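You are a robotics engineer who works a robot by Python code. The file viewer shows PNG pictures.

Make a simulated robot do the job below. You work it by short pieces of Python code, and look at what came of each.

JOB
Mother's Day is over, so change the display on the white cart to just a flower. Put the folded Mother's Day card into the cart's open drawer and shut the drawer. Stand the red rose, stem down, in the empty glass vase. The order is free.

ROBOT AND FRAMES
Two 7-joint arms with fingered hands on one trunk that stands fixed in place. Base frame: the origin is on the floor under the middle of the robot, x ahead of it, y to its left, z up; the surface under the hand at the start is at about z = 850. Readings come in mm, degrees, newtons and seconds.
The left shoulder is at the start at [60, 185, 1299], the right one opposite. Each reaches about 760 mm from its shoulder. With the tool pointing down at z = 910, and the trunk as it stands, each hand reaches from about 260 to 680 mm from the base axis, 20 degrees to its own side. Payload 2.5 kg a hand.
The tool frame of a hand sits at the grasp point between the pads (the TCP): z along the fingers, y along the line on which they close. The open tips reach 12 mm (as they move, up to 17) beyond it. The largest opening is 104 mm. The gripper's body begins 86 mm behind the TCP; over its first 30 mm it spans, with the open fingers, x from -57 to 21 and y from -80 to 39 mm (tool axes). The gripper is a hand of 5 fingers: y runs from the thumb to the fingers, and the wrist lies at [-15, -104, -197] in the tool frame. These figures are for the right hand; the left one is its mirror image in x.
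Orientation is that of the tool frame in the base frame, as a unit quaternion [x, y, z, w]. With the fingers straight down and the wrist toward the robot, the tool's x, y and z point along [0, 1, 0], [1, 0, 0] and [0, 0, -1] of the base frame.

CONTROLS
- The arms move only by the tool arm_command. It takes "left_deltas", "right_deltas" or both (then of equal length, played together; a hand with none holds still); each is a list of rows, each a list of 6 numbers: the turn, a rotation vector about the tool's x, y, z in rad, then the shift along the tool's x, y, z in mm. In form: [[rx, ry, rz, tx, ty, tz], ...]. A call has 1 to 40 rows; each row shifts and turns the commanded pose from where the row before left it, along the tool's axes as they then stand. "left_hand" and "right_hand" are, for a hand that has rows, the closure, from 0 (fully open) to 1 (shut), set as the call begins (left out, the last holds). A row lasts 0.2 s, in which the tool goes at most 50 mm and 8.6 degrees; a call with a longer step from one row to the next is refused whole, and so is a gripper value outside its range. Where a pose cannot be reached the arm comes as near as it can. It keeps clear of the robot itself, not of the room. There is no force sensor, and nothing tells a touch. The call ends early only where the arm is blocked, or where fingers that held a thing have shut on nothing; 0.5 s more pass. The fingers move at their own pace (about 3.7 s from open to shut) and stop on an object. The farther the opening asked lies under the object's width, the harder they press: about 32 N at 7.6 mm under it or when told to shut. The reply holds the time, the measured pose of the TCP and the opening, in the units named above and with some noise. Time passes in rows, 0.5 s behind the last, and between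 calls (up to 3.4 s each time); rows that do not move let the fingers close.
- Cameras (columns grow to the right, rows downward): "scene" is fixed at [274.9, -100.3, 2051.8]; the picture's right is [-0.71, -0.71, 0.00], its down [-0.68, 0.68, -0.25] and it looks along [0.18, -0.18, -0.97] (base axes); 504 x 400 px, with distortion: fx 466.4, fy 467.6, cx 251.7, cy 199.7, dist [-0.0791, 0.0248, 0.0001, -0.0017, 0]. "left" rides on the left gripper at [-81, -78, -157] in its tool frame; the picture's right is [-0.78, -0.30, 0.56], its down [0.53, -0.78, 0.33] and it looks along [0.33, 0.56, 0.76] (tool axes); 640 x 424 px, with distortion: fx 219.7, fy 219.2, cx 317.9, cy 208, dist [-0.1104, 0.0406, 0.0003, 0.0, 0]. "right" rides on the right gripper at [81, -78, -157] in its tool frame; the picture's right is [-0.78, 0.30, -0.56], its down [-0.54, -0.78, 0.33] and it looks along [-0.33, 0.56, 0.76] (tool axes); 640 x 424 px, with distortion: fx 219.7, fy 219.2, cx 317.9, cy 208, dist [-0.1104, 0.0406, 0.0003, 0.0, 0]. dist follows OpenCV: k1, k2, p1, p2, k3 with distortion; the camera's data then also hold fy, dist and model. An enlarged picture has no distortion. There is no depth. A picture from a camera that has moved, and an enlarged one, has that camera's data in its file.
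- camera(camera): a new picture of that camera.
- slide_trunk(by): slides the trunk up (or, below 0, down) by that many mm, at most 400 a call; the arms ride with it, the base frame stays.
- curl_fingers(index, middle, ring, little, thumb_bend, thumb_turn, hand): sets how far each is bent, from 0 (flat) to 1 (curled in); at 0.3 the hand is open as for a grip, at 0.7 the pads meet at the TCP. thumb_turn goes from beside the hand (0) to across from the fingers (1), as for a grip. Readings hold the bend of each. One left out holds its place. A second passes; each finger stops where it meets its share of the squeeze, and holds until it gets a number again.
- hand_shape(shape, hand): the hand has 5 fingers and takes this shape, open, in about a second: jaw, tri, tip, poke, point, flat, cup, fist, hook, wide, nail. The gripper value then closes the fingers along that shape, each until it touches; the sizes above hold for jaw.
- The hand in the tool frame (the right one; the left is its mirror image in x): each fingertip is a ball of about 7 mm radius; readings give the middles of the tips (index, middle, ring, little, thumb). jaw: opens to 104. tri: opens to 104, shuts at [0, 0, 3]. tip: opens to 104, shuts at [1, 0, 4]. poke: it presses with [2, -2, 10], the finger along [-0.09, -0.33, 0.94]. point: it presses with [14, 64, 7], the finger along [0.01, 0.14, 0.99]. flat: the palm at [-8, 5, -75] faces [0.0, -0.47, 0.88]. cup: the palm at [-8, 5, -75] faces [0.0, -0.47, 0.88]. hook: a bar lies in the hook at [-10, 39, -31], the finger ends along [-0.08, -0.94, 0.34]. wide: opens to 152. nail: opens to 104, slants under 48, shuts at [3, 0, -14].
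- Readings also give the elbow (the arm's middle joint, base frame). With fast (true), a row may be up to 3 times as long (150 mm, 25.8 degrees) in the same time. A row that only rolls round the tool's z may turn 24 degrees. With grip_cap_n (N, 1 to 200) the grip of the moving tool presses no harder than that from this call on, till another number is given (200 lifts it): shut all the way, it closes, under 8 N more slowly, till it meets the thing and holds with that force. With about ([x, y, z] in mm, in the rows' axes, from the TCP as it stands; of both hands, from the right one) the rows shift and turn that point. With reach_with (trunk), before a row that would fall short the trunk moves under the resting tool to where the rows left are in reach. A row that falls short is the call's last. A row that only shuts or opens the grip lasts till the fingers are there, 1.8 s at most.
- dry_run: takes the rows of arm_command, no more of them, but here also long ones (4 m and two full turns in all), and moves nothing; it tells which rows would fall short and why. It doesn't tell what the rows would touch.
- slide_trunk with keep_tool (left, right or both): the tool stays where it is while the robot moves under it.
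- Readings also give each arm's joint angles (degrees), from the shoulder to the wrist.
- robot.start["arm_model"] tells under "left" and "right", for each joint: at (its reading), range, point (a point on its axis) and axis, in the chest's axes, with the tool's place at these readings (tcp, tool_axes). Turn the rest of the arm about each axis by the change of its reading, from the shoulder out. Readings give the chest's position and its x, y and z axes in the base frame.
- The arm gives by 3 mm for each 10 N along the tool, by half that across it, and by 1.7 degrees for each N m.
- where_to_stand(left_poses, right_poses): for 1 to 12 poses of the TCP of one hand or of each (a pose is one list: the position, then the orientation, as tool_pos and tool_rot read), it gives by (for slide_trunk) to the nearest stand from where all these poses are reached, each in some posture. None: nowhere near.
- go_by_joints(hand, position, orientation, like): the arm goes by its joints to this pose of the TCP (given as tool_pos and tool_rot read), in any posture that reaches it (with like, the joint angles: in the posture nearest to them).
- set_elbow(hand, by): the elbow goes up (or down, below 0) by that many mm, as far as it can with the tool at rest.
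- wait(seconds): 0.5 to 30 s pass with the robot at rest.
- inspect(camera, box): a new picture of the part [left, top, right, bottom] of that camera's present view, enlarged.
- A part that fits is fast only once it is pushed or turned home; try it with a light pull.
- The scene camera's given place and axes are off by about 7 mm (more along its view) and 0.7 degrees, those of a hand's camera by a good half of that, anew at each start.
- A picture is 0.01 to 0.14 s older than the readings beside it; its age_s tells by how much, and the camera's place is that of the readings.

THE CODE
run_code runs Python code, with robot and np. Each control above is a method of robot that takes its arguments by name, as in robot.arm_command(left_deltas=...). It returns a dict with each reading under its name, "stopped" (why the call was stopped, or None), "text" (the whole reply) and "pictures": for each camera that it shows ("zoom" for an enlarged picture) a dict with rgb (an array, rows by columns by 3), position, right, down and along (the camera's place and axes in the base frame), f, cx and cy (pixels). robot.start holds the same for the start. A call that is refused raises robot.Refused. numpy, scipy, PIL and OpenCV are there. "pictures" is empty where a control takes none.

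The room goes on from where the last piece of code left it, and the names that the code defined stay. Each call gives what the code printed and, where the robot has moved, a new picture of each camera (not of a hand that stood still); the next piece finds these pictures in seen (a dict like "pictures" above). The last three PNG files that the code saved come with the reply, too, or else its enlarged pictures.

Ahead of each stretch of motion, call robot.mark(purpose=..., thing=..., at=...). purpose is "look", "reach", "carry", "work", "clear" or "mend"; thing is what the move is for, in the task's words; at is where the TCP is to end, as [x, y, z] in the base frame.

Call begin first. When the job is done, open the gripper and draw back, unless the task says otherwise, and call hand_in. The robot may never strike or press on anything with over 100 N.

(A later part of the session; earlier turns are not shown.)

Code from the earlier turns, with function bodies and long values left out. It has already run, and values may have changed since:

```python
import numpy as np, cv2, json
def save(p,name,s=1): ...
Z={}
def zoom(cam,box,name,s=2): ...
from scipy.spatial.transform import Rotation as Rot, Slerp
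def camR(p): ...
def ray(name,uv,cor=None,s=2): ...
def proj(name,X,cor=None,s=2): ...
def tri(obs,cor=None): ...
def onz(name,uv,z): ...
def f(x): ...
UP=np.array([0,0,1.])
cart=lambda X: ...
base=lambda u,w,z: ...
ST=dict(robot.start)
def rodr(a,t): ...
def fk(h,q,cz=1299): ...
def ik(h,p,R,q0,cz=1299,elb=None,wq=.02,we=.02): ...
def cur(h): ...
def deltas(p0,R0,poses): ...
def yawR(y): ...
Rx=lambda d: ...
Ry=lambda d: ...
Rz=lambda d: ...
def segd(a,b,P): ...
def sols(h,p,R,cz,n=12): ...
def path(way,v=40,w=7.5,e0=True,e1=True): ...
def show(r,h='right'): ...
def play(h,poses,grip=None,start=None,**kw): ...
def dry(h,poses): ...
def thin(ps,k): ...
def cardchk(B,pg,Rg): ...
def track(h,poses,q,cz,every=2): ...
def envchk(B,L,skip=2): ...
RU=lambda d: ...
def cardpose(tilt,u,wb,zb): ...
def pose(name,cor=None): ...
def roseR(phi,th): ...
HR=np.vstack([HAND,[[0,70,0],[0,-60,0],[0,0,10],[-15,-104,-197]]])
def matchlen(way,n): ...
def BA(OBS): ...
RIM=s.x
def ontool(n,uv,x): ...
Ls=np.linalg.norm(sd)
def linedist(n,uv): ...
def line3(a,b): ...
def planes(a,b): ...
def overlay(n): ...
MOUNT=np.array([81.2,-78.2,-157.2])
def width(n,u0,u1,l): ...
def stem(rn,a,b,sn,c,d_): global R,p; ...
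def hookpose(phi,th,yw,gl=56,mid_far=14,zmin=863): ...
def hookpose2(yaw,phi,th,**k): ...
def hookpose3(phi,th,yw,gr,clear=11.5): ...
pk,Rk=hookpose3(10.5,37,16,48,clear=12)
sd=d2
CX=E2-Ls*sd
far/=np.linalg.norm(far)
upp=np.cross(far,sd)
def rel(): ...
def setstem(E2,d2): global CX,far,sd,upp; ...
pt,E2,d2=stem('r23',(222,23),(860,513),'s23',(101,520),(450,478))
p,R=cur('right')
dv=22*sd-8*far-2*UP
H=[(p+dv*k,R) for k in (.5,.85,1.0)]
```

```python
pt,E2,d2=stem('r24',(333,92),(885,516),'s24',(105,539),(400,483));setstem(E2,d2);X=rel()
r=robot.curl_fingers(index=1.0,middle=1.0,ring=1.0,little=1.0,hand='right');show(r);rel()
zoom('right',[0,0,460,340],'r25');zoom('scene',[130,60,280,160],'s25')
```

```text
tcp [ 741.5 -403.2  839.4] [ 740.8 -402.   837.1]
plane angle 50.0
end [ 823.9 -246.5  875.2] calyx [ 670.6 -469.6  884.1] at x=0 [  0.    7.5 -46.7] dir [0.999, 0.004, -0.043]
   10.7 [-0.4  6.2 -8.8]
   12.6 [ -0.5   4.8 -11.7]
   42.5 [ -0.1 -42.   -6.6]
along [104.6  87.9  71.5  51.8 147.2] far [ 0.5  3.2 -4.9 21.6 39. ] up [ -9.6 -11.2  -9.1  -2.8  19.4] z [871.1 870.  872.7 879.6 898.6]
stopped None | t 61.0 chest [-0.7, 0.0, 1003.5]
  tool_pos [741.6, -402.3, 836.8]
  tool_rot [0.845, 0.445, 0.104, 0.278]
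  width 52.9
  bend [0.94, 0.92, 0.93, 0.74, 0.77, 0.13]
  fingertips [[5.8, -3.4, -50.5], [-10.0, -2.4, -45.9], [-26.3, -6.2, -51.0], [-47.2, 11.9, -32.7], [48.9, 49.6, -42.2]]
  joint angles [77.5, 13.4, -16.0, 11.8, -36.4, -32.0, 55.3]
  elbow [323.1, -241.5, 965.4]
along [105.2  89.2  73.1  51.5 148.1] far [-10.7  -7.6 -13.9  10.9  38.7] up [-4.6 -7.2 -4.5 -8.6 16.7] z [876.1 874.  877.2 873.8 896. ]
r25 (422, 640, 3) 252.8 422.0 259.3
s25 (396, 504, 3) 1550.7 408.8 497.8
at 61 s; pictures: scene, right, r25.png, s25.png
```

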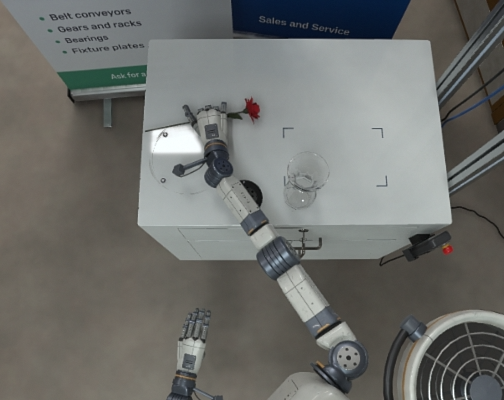

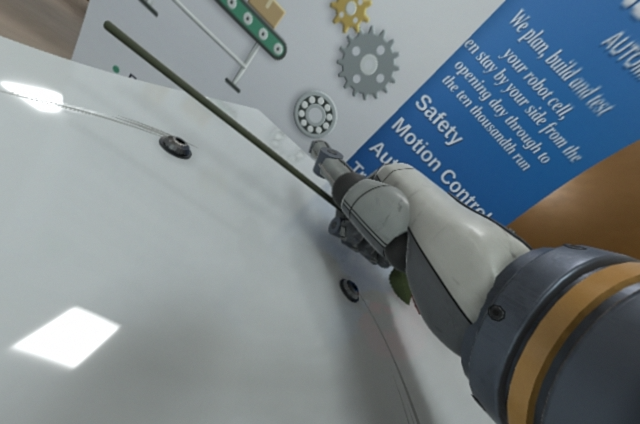

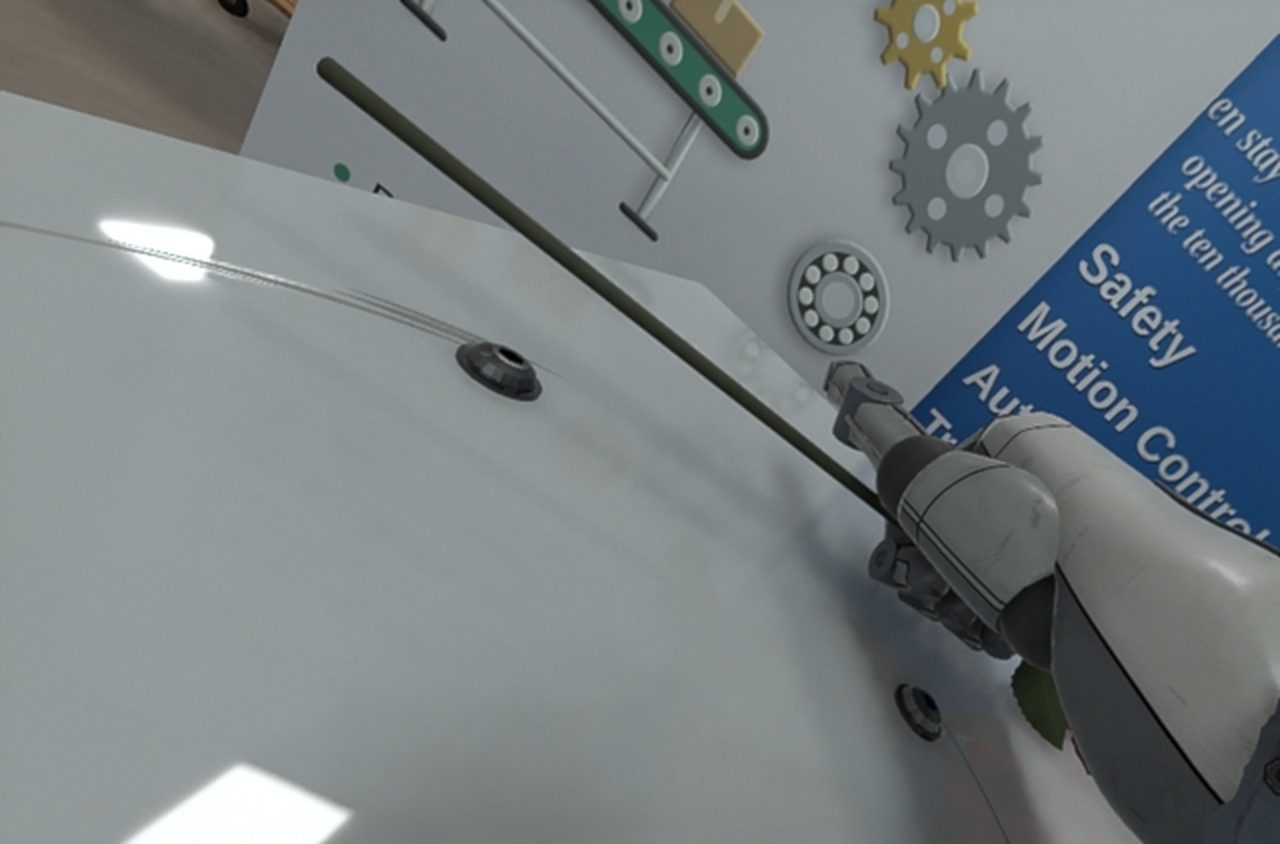

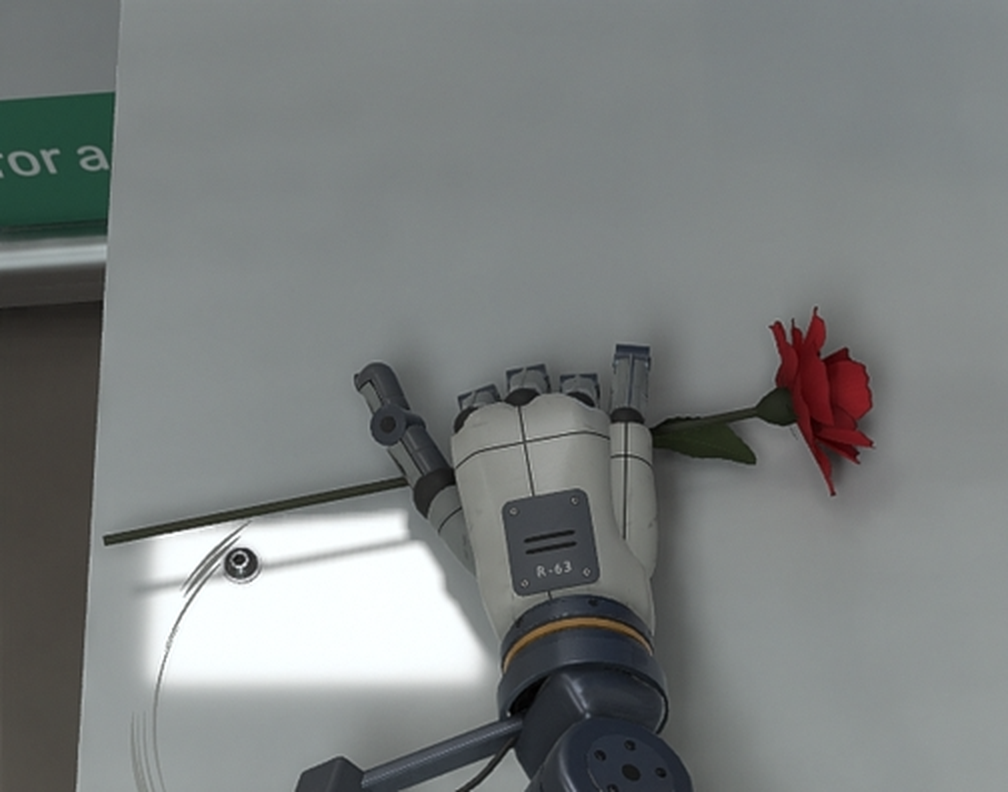

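```python
r=robot.curl_fingers(index=1.0,middle=1.0,ring=1.0,little=1.0,thumb_turn=0.35,hand='right');show(r);rel()
zoom('right',[0,0,460,340],'r26');zoom('scene',[130,60,280,160],'s26');zoom('right',[280,130,440,310],'r26_z')
```

```text
stopped None | t 62.3 chest [-0.7, 0.0, 1003.5]
  tool_pos [741.6, -402.3, 836.8]
  tool_rot [0.845, 0.445, 0.104, 0.278]
  width 55.3
  bend [1.0, 0.99, 0.98, 0.8, 0.74, 0.15]
  fingertips [[5.6, -5.2, -57.5], [-9.0, -5.8, -55.9], [-24.7, -9.8, -59.6], [-45.0, 1.1, -40.1], [48.4, 49.2, -38.9]]
  joint angles [77.5, 13.4, -16.0, 11.8, -36.4, -32.0, 55.3]
  elbow [323.1, -241.5, 965.4]
along [105.3  90.6  75.1  54.  147.5] far [-16.1 -16.  -21.7  -2.2  40.2] up [ 0.2 -0.9  0.5 -8.7 13.8] z [880.8 880.2 882.2 873.7 893. ]
r26 (422, 640, 3) 252.8 422.0 259.3
s26 (396, 504, 3) 1550.7 408.8 497.8
r26_z (422, 640, 3) 490.0 220.0 182.2
at 62 s; pictures: scene, r26.png, s26.png, r26_z.png
```

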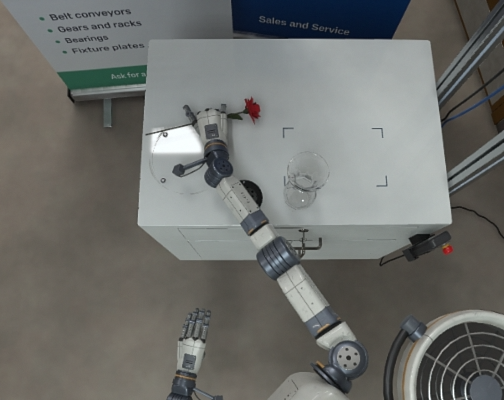

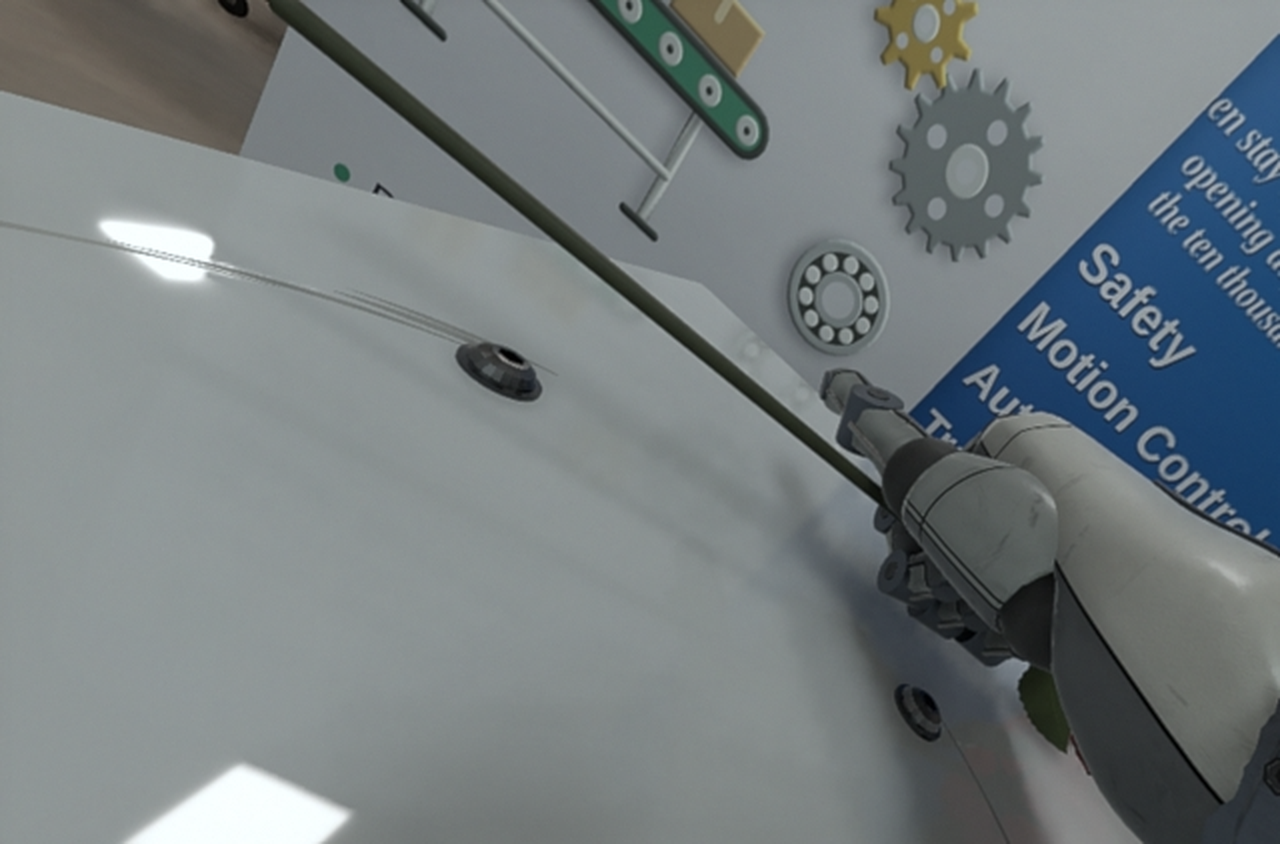

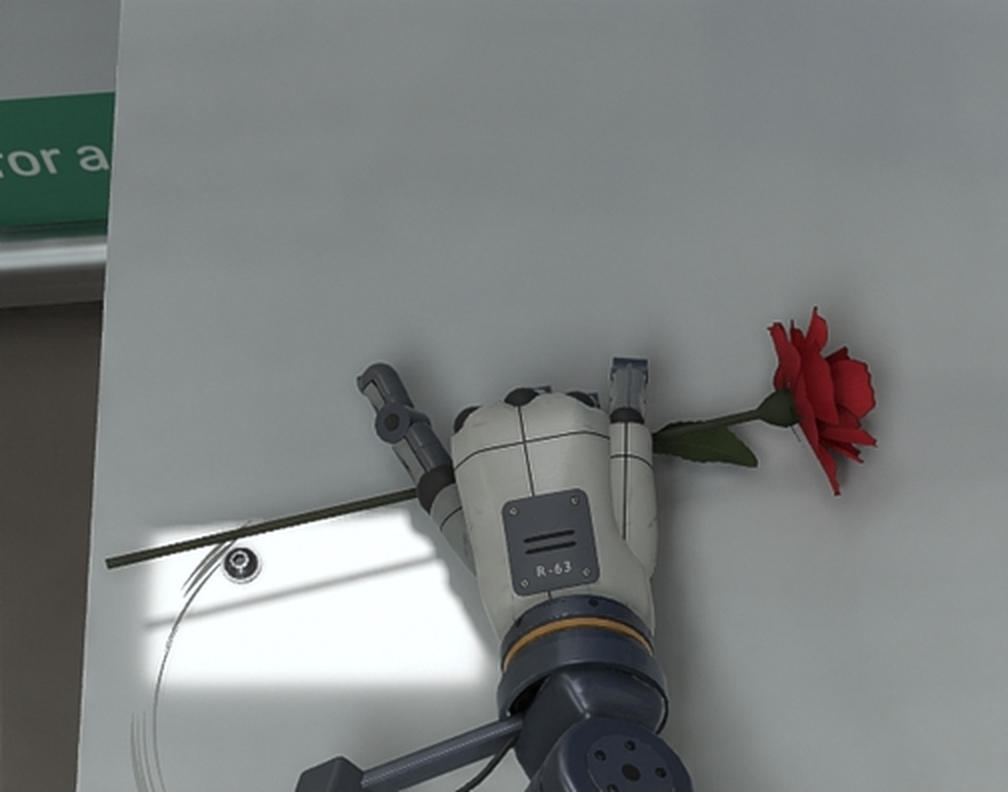

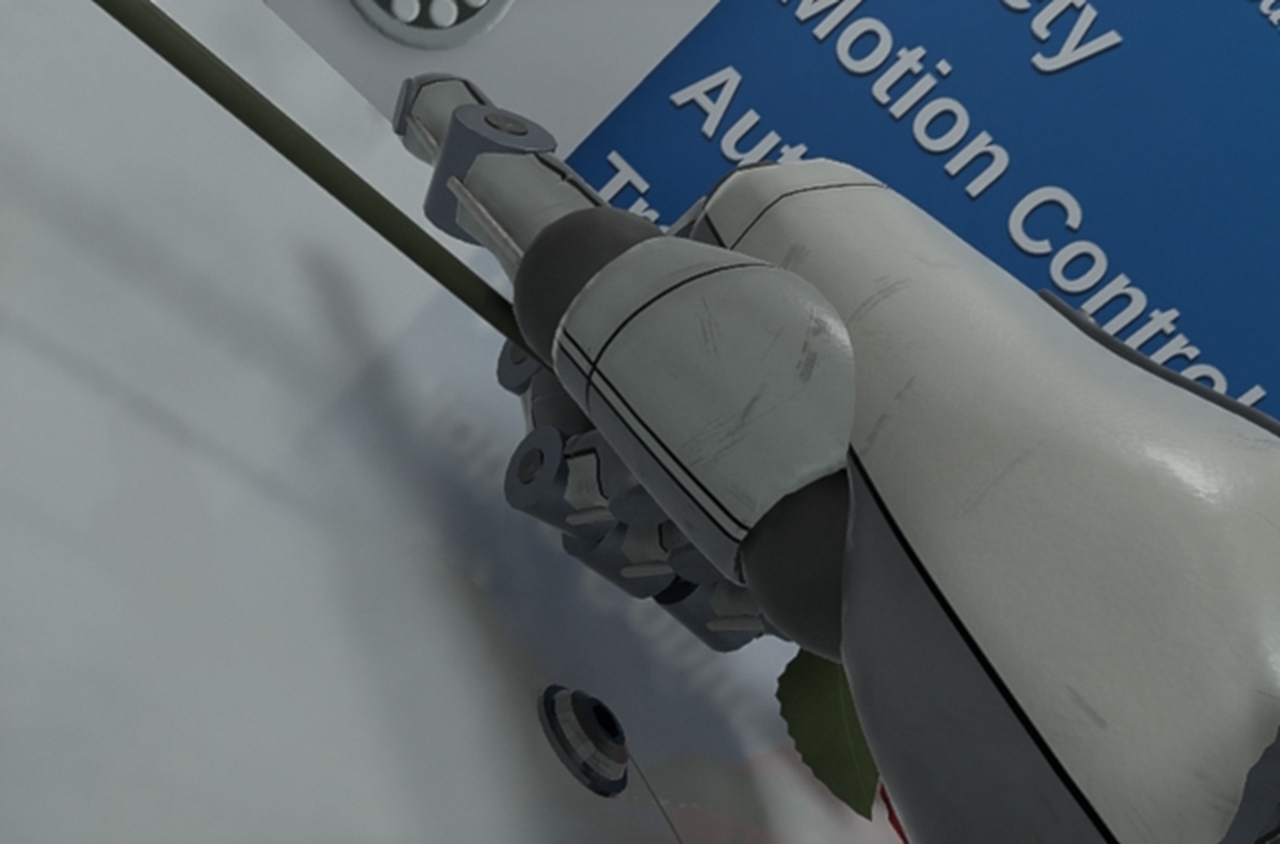

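```python
r=robot.wait(seconds=2.5);show(r)
zoom('right',[0,0,460,340],'r27');zoom('scene',[130,60,280,160],'s27');zoom('right',[280,130,440,310],'r27_z')
```

```text
stopped None | t 64.8 chest [-0.7, 0.0, 1003.5]
  tool_pos [741.7, -402.3, 836.8]
  tool_rot [0.845, 0.445, 0.105, 0.279]
  width 55.9
  bend [1.0, 1.0, 1.0, 0.91, 0.74, 0.15]
  fingertips [[5.6, -5.2, -57.5], [-8.8, -6.4, -56.7], [-25.3, -9.5, -63.4], [-40.6, -8.6, -54.9], [48.4, 49.2, -38.9]]
  joint angles [77.5, 13.4, -16.0, 11.8, -36.4, -32.0, 55.3]
  elbow [323.1, -241.5, 965.4]
r27 (422, 640, 3) 252.8 422.0 259.3
s27 (396, 504, 3) 1550.7 408.8 497.8
r27_z (422, 640, 3) 490.0 220.0 182.2
at 66 s; pictures: scene, r27.png, s27.png, r27_z.png
```

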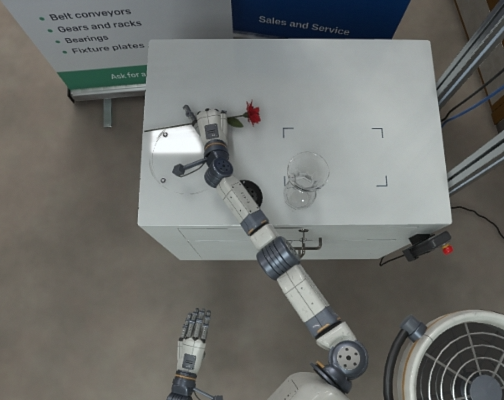

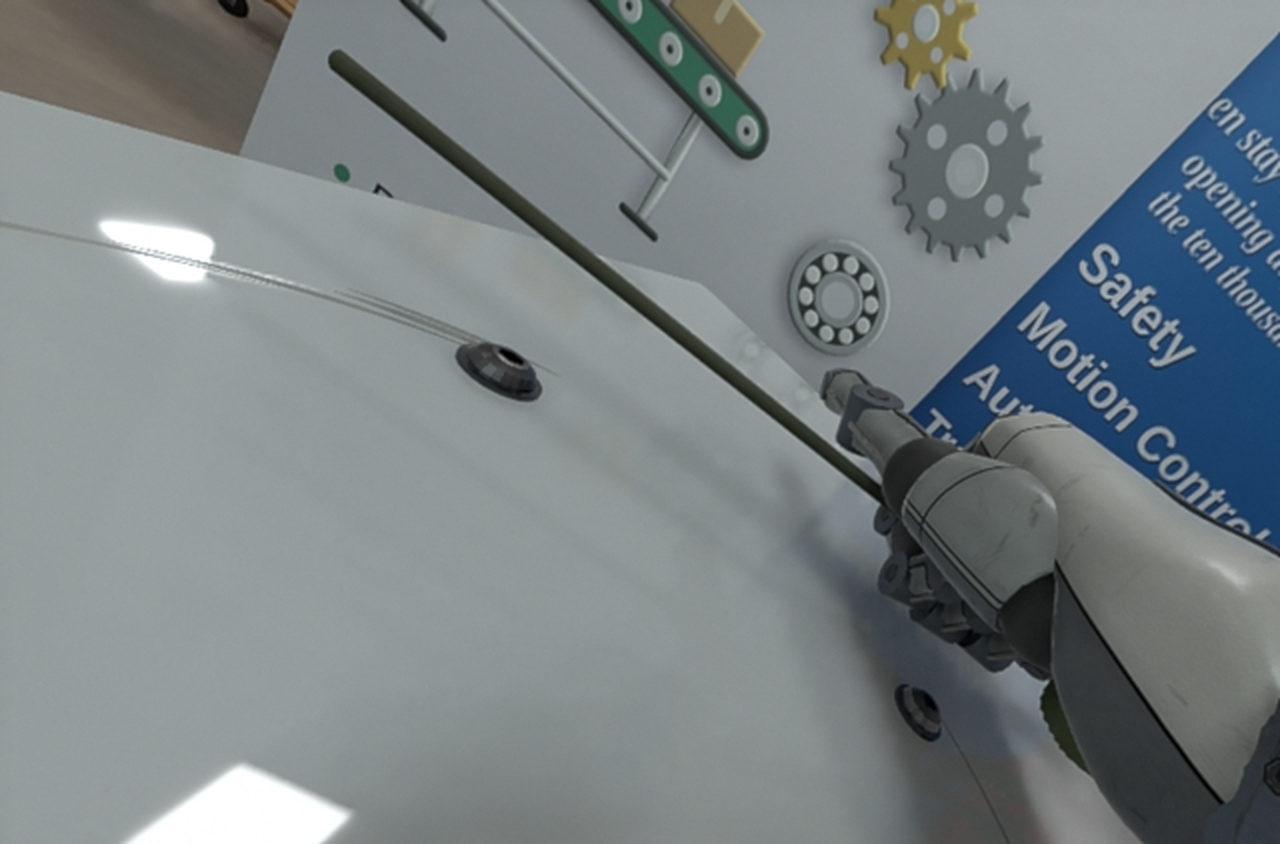

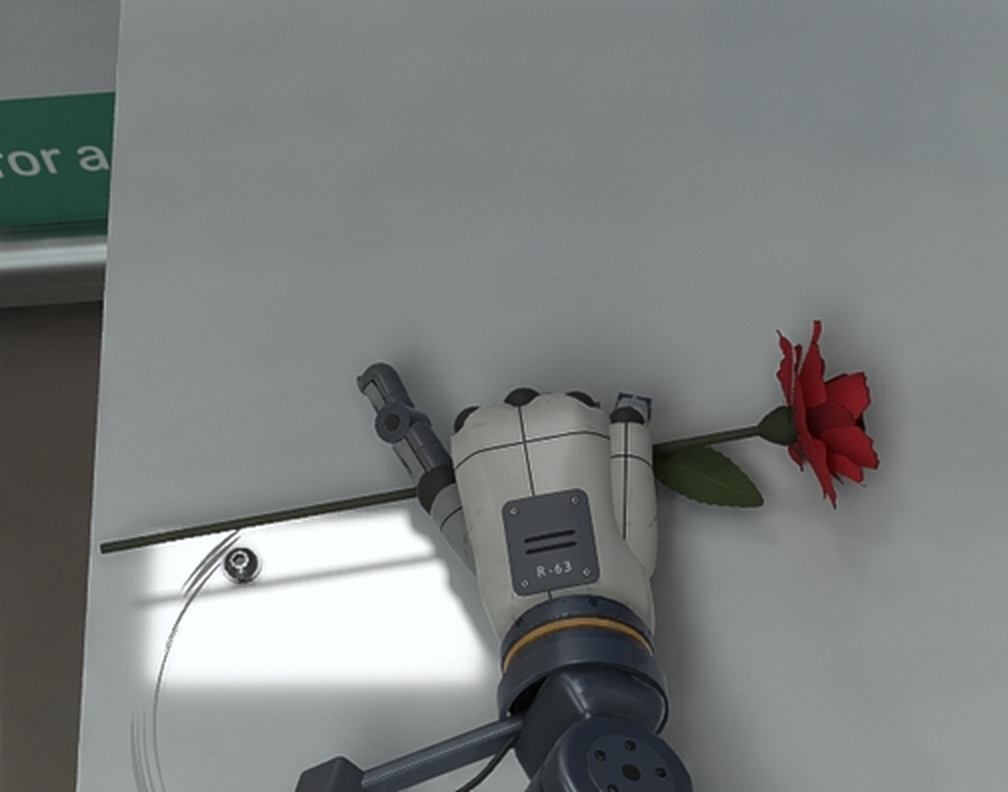

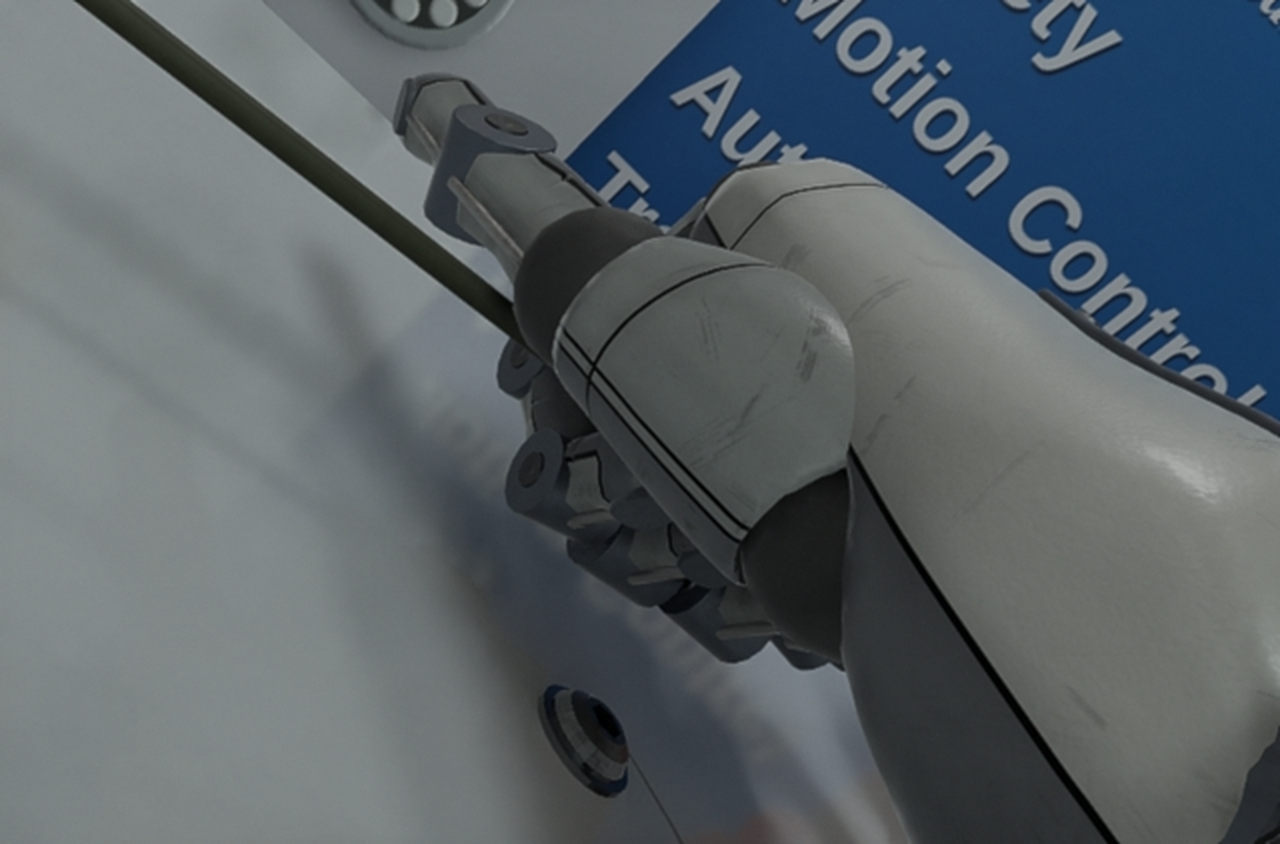

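```python
pt,E2,d2=stem('r27',(335,58),(880,495),'s27',(101,549),(414,492))
robot.mark(purpose='carry',thing='red rose',at=[420,-455,1160])
r=robot.slide_trunk(by=80);show(r)
zoom('right',[0,0,460,340],'r28');zoom('scene',[120,50,280,160],'s28')
```

```text
tcp [ 741.7 -402.3  836.8] [ 740.8 -402.3  836.7]
plane angle 52.0
end [ 819.3 -241.8  880.5] calyx [ 665.1 -464.3  887. ] at x=0 [  0.    4.6 -55.1] dir [0.999, 0.012, -0.049]
   10.1 [-0.   9.9  2.2]
   11.1 [-0.  10.9  2.1]
   47.7 [ -0.4 -44.  -18.5]
stopped None | t 67.9 chest [-0.3, 0.2, 1083.6]
  tool_pos [741.9, -402.3, 916.9]
  tool_rot [0.845, 0.445, 0.104, 0.278]
  width 55.9
  bend [1.0, 1.0, 1.0, 1.0, 0.74, 0.15]
  fingertips [[5.6, -5.2, -57.5], [-8.8, -6.4, -56.7], [-25.3, -9.5, -63.4], [-38.6, -10.0, -67.2], [48.4, 49.2, -38.9]]
  joint angles [77.2, 13.5, -16.6, 12.4, -35.6, -32.3, 55.1]
  elbow [324.2, -241.1, 1043.2]
r28 (422, 640, 3) 252.8 422.0 259.3
s28 (396, 504, 3) 1451.8 414.8 494.7
at 68 s; pictures: scene, right, left, r28.png, s28.png
```

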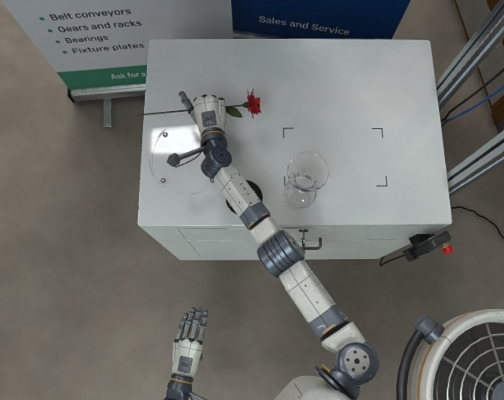

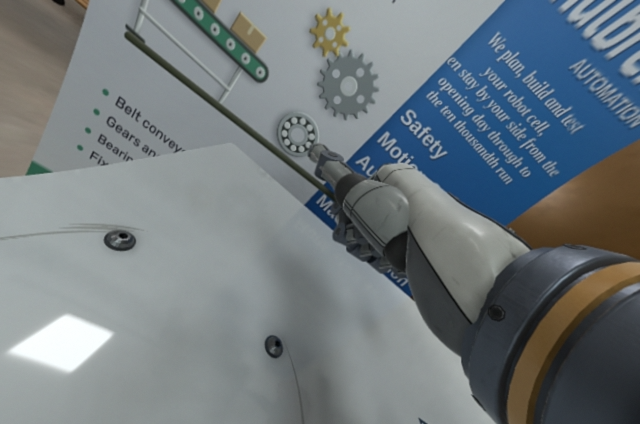

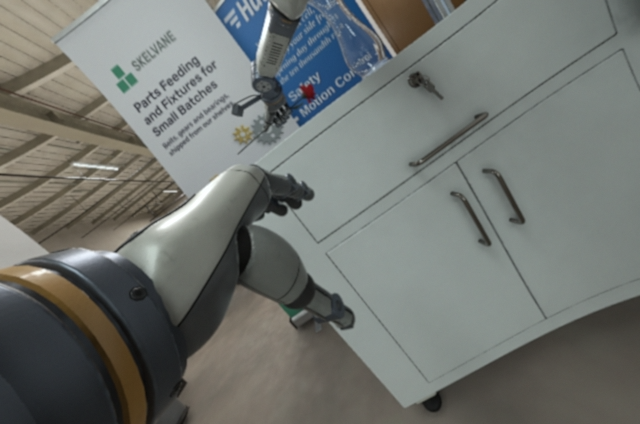

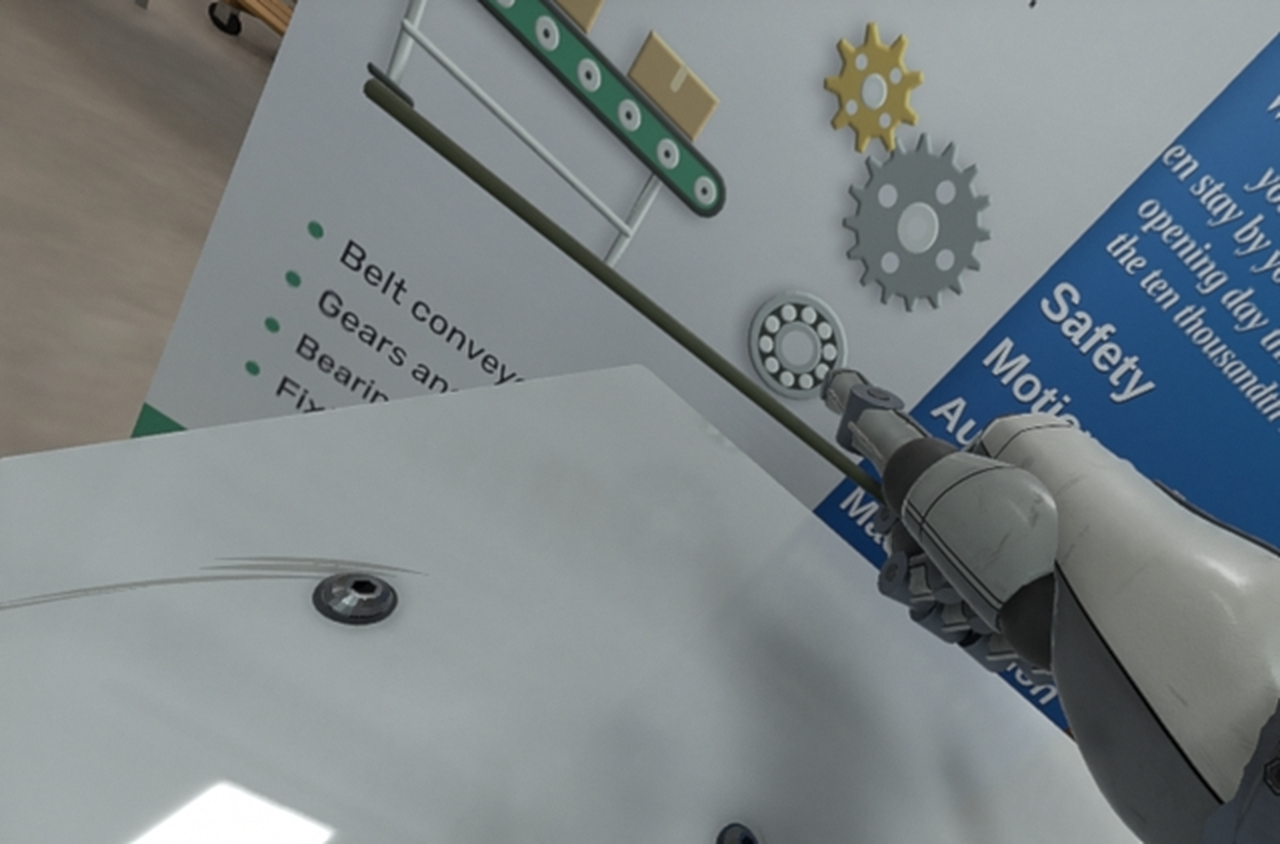

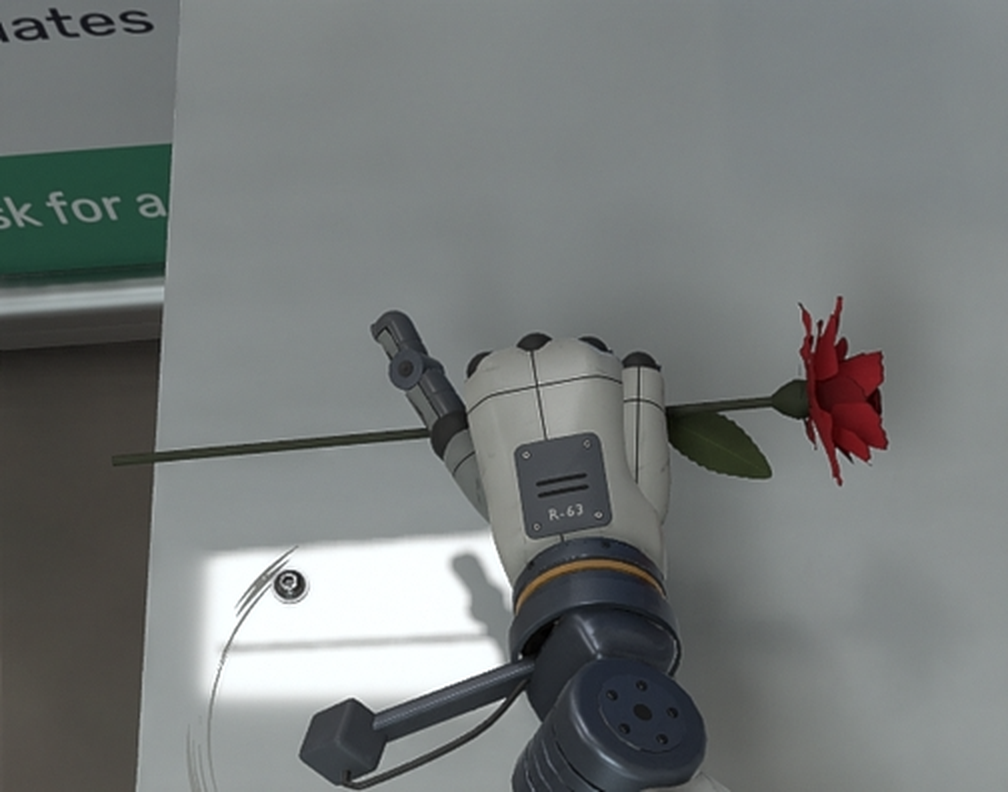

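```python
pt,E2,d2=stem('r28',(370,87),(875,489),'s28',(112,461),(426,434));setstem(E2,d2)
eT=(E2-pt)@R;dT=d2@R;print(eT,dT.round(3).tolist())
def upright(R,dT):
    d=R@dT;ax=np.cross(d,-UP);return Rot.from_rotvec(ax/np.linalg.norm(ax)*np.arccos(-d[2])).as_matrix()@R
Rv=upright(R,dT);cz0=ST['chest position'][2];q=np.array(ST['right_joint angles'])
for czi in (1200,1290):
  for yw in (-20,0,15):
    Ri=Rz(yw)@Rv;o=(cz0-czi)*UP
    pA=np.r_[RIM[:2],1120]-Ri@eT;pB=np.r_[RIM[:2],975]-Ri@eT
    H=path([(p,R),(pA+o,Ri)],v=45)+[(pA+o+(pB-pA)*k,Ri) for k in (.33,.66,1)]
    t=robot.dry_run(right_deltas=deltas(p,R,H))['text'].split('\n')[0]
    qa,ea,pa_=ik('right',pA,Ri,q,czi);qb,eb,pb_=ik('right',pB,Ri,qa,czi)
    print(czi,yw,len(H),t[:170],'\n    ',qa,qb,'elb',pb_[3],'wrist',pb_[5],'palm normal',(Ri@[0,-.47,.88]).round(2).tolist())
```

```text
tcp [ 741.9 -402.3  916.9] [ 741.6 -402.5  916.9]
plane angle 51.1
end [ 833.2 -251.4  957. ] calyx [ 654.2 -454.1  972.2] at x=0 [  0.    2.4 -58.9] dir [0.995, 0.091, 0.044]
   8.1 [-0.7  8.  -1.1]
   8.4 [-0.6  7.9 -2.6]
   45.8 [  4.6 -42.  -17.6]
[172.6  18.2 -51.3] [0.995, 0.091, 0.044]
1200 -20 18 every row is in reach 
     [ 110.3   11.4  -31.3    3.   -49.7 -100.   -27.8] [  84.7   11.6  -33.9    3.   -51.1 -100.    -3.6] elb [ 327.1 -228.4 1192.1] wrist [ 580.3 -284.2 1163.5] palm normal [-0.82, -0.57, 0.0]
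1200 0 18 every row is in reach 
     [115.9  11.9 -25.4   3.  -42.9 -91.  -39.3] [ 85.   10.7 -34.1   3.  -50.4 -89.5  -5.9] elb [ 327.8 -224.  1193.4] wrist [ 582.  -275.7 1166.1] palm normal [-0.57, -0.82, 0.0]
1200 15 18 every row is in reach 
     [  49.7   65.7   -8.9  127.4   11.2 -101.7  -46. ] [ 26.4  89.8 -31.8 134.6   1.2 -89.4   1. ] elb [  80.2 -455.  1197.5] wrist [ 278.4 -286.4 1179.2] palm normal [-0.34, -0.94, 0.0]
1290 -20 18 every row is in reach 
     [  94.8   11.9  -32.5    3.   -50.8 -100.5  -13.2] [ 69.1  10.3 -35.5   3.  -52.5 -97.9  12. ] elb [ 315.9 -221.8 1209.6] wrist [ 553.  -271.9 1113.4] palm normal [-0.82, -0.57, 0.0]
1290 0 18 every row is in reach 
     [ 97.7  11.4 -29.8   3.  -47.4 -90.2 -20.1] [ 65.3   9.6 -40.3   3.  -56.3 -88.2  17. ] elb [ 310.1 -217.4 1191.6] wrist [ 540.9 -264.9 1079.8] palm normal [-0.57, -0.82, 0.0]
1290 15 18 every row is in reach 
     [103.5  12.5 -23.7   3.  -41.  -83.  -33.6] [ 58.8  10.3 -47.6   3.  -63.  -82.   29.3] elb [ 296.4 -218.8 1162.5] wrist [ 512.9 -270.1 1026.4] palm normal [-0.34, -0.94, 0.0]
at 68 s; pictures: scene
```

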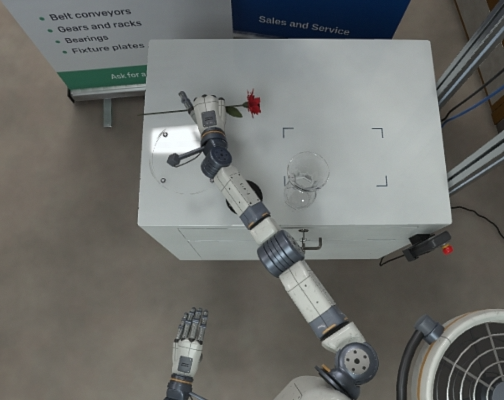

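```python
Ri=Rz(5)@Rv;pA=np.r_[RIM[:2],1135]-Ri@eT;pB=np.r_[RIM[:2],980]-Ri@eT
robot.mark(purpose='carry',thing='red rose',at=pB.round(1).tolist())
r=robot.slide_trunk(by=150);show(r)
p,R=cur('right');sl=Slerp([0,1],Rot.from_matrix([R,Ri]))
pm=p+(pA-p)*[.5,.5,.68]
H=path([(p,R),(pm,sl(.6).as_matrix()),(pA,Ri)],v=32,w=6)
print(len(H),np.array([a+b@eT for a,b in H[::2]]));envchk(H,np.vstack([HR[:-4],[eT,eT-60*dT,eT+20*dT]]),0)
if dry('right',H)['text'].startswith('every'):
    r=play('right',H)
    zoom('right',[0,0,460,340],'r29');zoom('scene',[250,70,400,220],'s29')
```

```text
stopped None | t 70.4 chest [-0.7, -0.8, 1234.7]
  tool_pos [741.6, -401.3, 1065.7]
  tool_rot [0.845, 0.445, 0.104, 0.278]
  width 55.9
  bend [1.0, 1.0, 1.0, 1.0, 0.74, 0.15]
  fingertips [[5.6, -5.2, -57.5], [-8.8, -6.4, -56.7], [-25.3, -9.5, -63.4], [-38.6, -10.0, -67.2], [48.4, 49.2, -38.9]]
  joint angles [77.0, 13.6, -16.6, 12.6, -35.5, -32.3, 55.1]
  elbow [320.5, -242.1, 1189.6]
18 [[ 828.3 -250.  1106.7]
 [ 803.5 -251.4 1109.6]
 [ 764.8 -259.1 1111.5]
 [ 716.9 -273.4 1112.9]
 [ 661.  -294.6 1114.9]
 [ 597.9 -322.1 1118.2]
 [ 525.9 -353.4 1122.8]
 [ 455.9 -383.9 1128.9]
 [ 412.3 -402.9 1133.7]]
clear vase 26 top 200 front 421
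every row is in reach
right fingertips at the last pose, as now bent (base frame): [[394.0, -409.0, 1305.0], [393.0, -411.0, 1321.0], [392.0, -405.0, 1337.0], [393.0, -402.0, 1351.0], [442.0, -428.0, 1258.0]]
stopped None | t 74.6 chest [-0.6, -0.8, 1234.8]
  tool_pos [397.6, -469.5, 1307.2]
  tool_rot [0.496, 0.526, -0.518, 0.457]
  width 55.9
  bend [1.0, 1.0, 1.0, 1.0, 0.73, 0.15]
  fingertips [[5.6, -5.2, -57.5], [-8.8, -6.4, -56.7], [-25.3, -9.5, -63.4], [-38.6, -10.0, -67.2], [48.4, 49.2, -38.9]]
  joint angles [50.4, 57.3, -12.8, 125.9, -5.0, -109.3, -49.3]
  elbow [188.8, -410.5, 1151.5]
["right joints allow a turn about the tool's z of: [230.0, -10.0]"]
r29 (422, 640, 3) 252.8 422.0 259.3
s29 (396, 504, 3) 1216.3 57.6 342.3
at 75 s; pictures: scene, right, left, r29.png, s29.png
```

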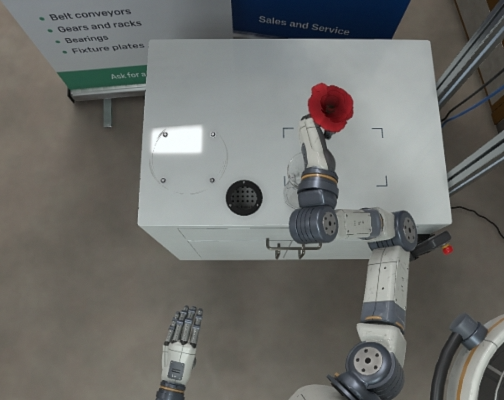

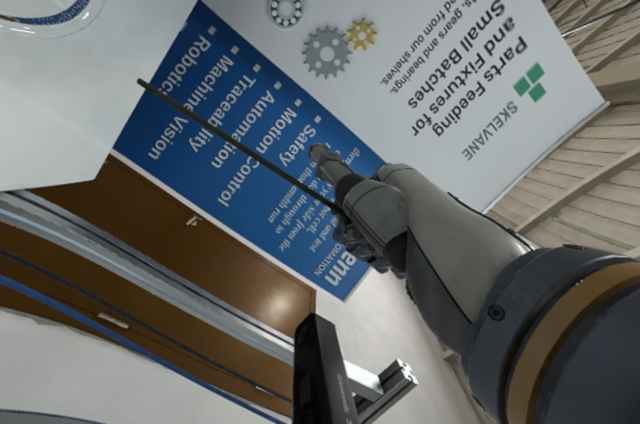

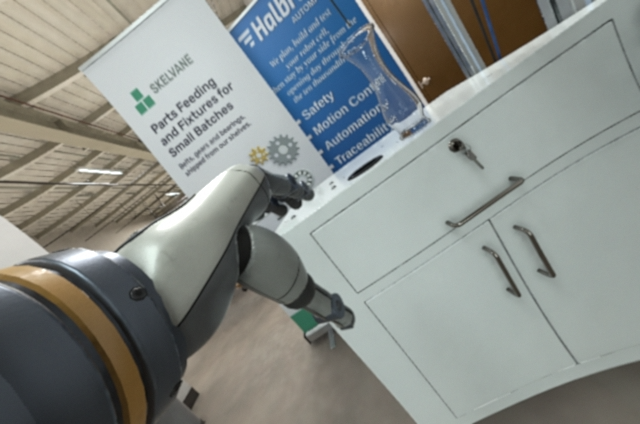

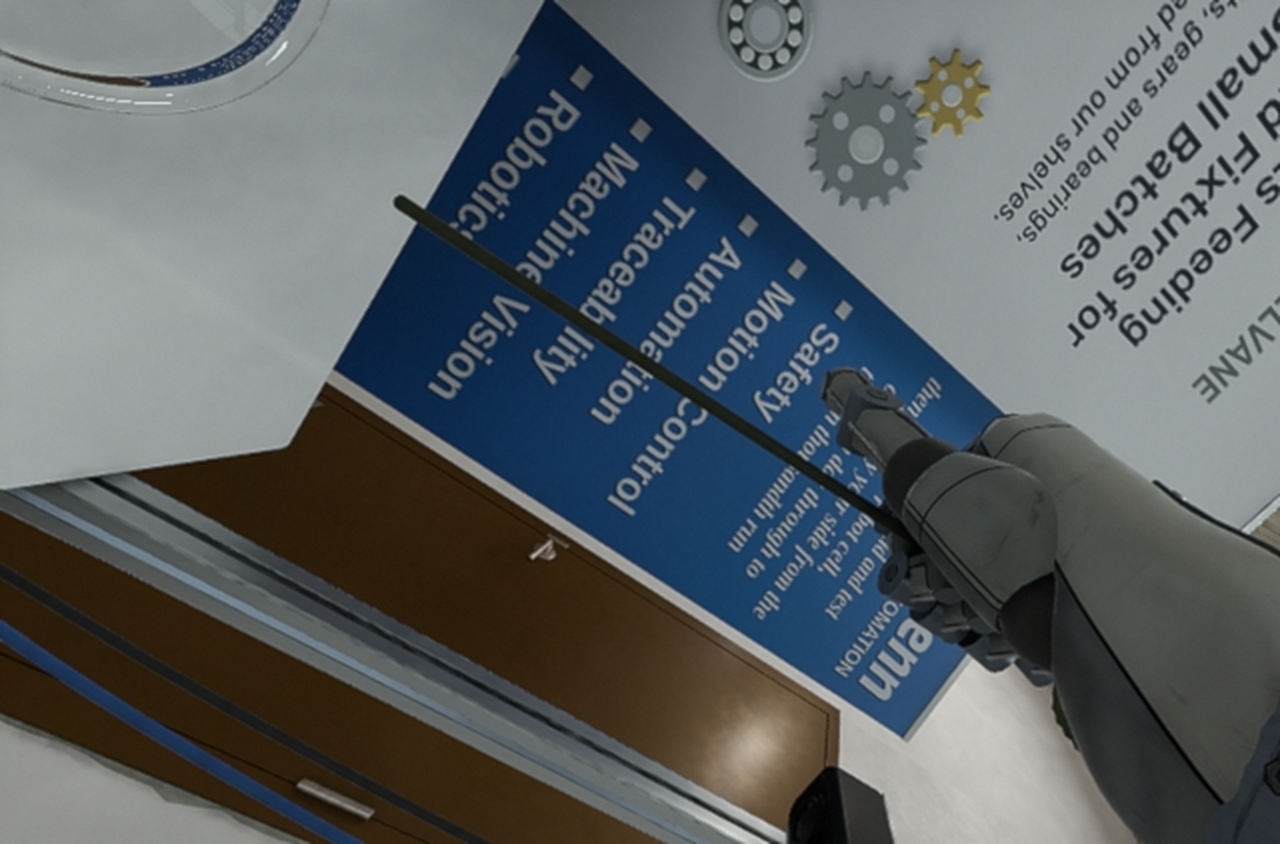

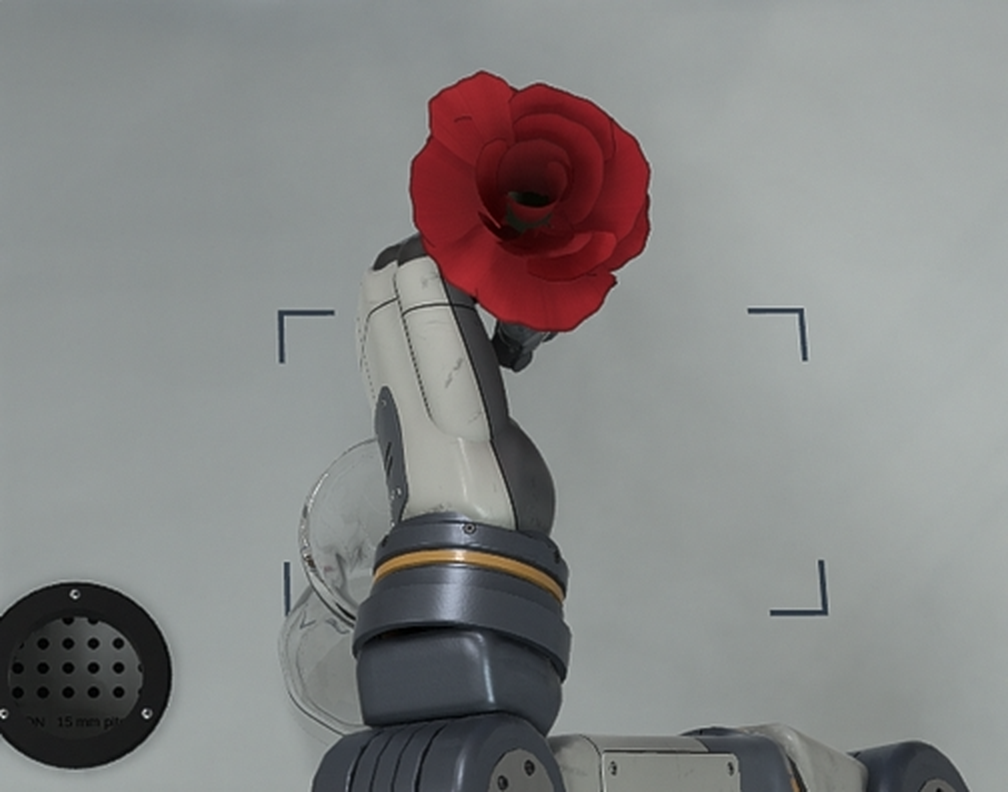

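```python
zoom('left',[300,0,440,145],'l29')
```

```text
l29 (422, 640, 3) 573.4 172.7 588.6
at 75 s; pictures: l29.png
```

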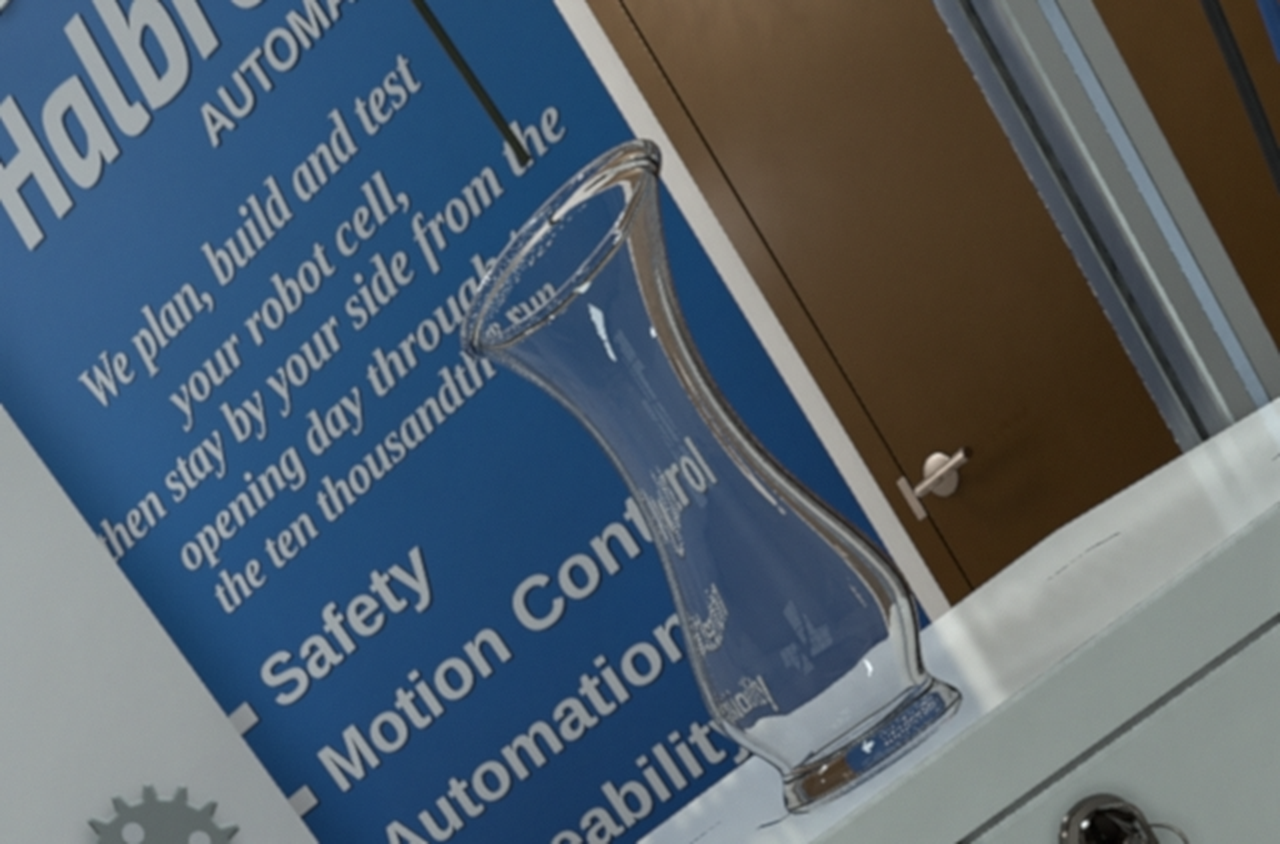

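```python
p,R=cur('right')
E3,res=tri({'r29':(398,200),'l29':(526,164)});print(E3,res,RIM)
E4,d4=planes(('r29',(398,200),(870,508)),('l29',(526,164),(419,3)));print(E4,d4.round(3).tolist())
eT=(E3-p)@R;hole=ontool('r29',(890,521),12);print('eT',eT,'hole',hole,(d4@R).round(3).tolist(),eT-(d4@R)*eT[0]/(d4@R)[0])
print('rim check',[np.linalg.norm(onz('r29',uv,1087)[:2]-RIM[:2]).round(1) for uv in ((160,115),(300,60),(30,93))],proj('l29',RIM[:3]))
print('bloom',onz('s29',(530,205),1405))
for nm,a,b in (('thumb IP',(505,124),(405,368)),('thumb tip',(440,110),(392,327)),('MCP',(590,285),(447,425))):
    o,d=ray('r27_z',a);p27=Z['r27']['position']-Rk@MOUNT;o1,d1=(o-p27)@Rk,d@Rk
    o,d=ray('s28',b);p28=Z['r28']['position']-Rk@MOUNT;o2,d2=(o-p28)@Rk,d@Rk
    t=np.linalg.lstsq(np.array([d1,-d2]).T,o2-o1,rcond=None)[0];X=o1+t[0]*d1;print(nm,X,np.linalg.norm(X-o2-t[1]*d2).round(1),'world',p+R@X-[RIM[0],RIM[1],0])
```

```text
[ 406.1 -443.3 1130.9] [0.6 0.6] [ 401.6 -407.5 1086.    46.3]
plane angle 16.6
[ 404.3 -440.2 1129.5] [0.046, -0.19, -0.981]
eT [175.8  23.8 -18.4] hole [ 12.  22. -31.] [0.962, 0.141, 0.233] [  0.   -1.9 -60.9]
rim check [np.float64(44.5), np.float64(45.3), np.float64(44.3)] [554.1 260.7]
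bloom [ 403.6 -404.4 1405. ]
thumb IP [ 45.2  34.  -59.5] 0.5 world [  27.7   -1.4 1261.9]
thumb tip [ 49.8  49.  -40.3] 0.3 world [  41.6  -20.8 1255. ]
MCP [ 28.9   7.6 -69.4] 4.7 world [   3.3    8.5 1280.9]
at 75 s; pictures: none, as the robot has not moved
```

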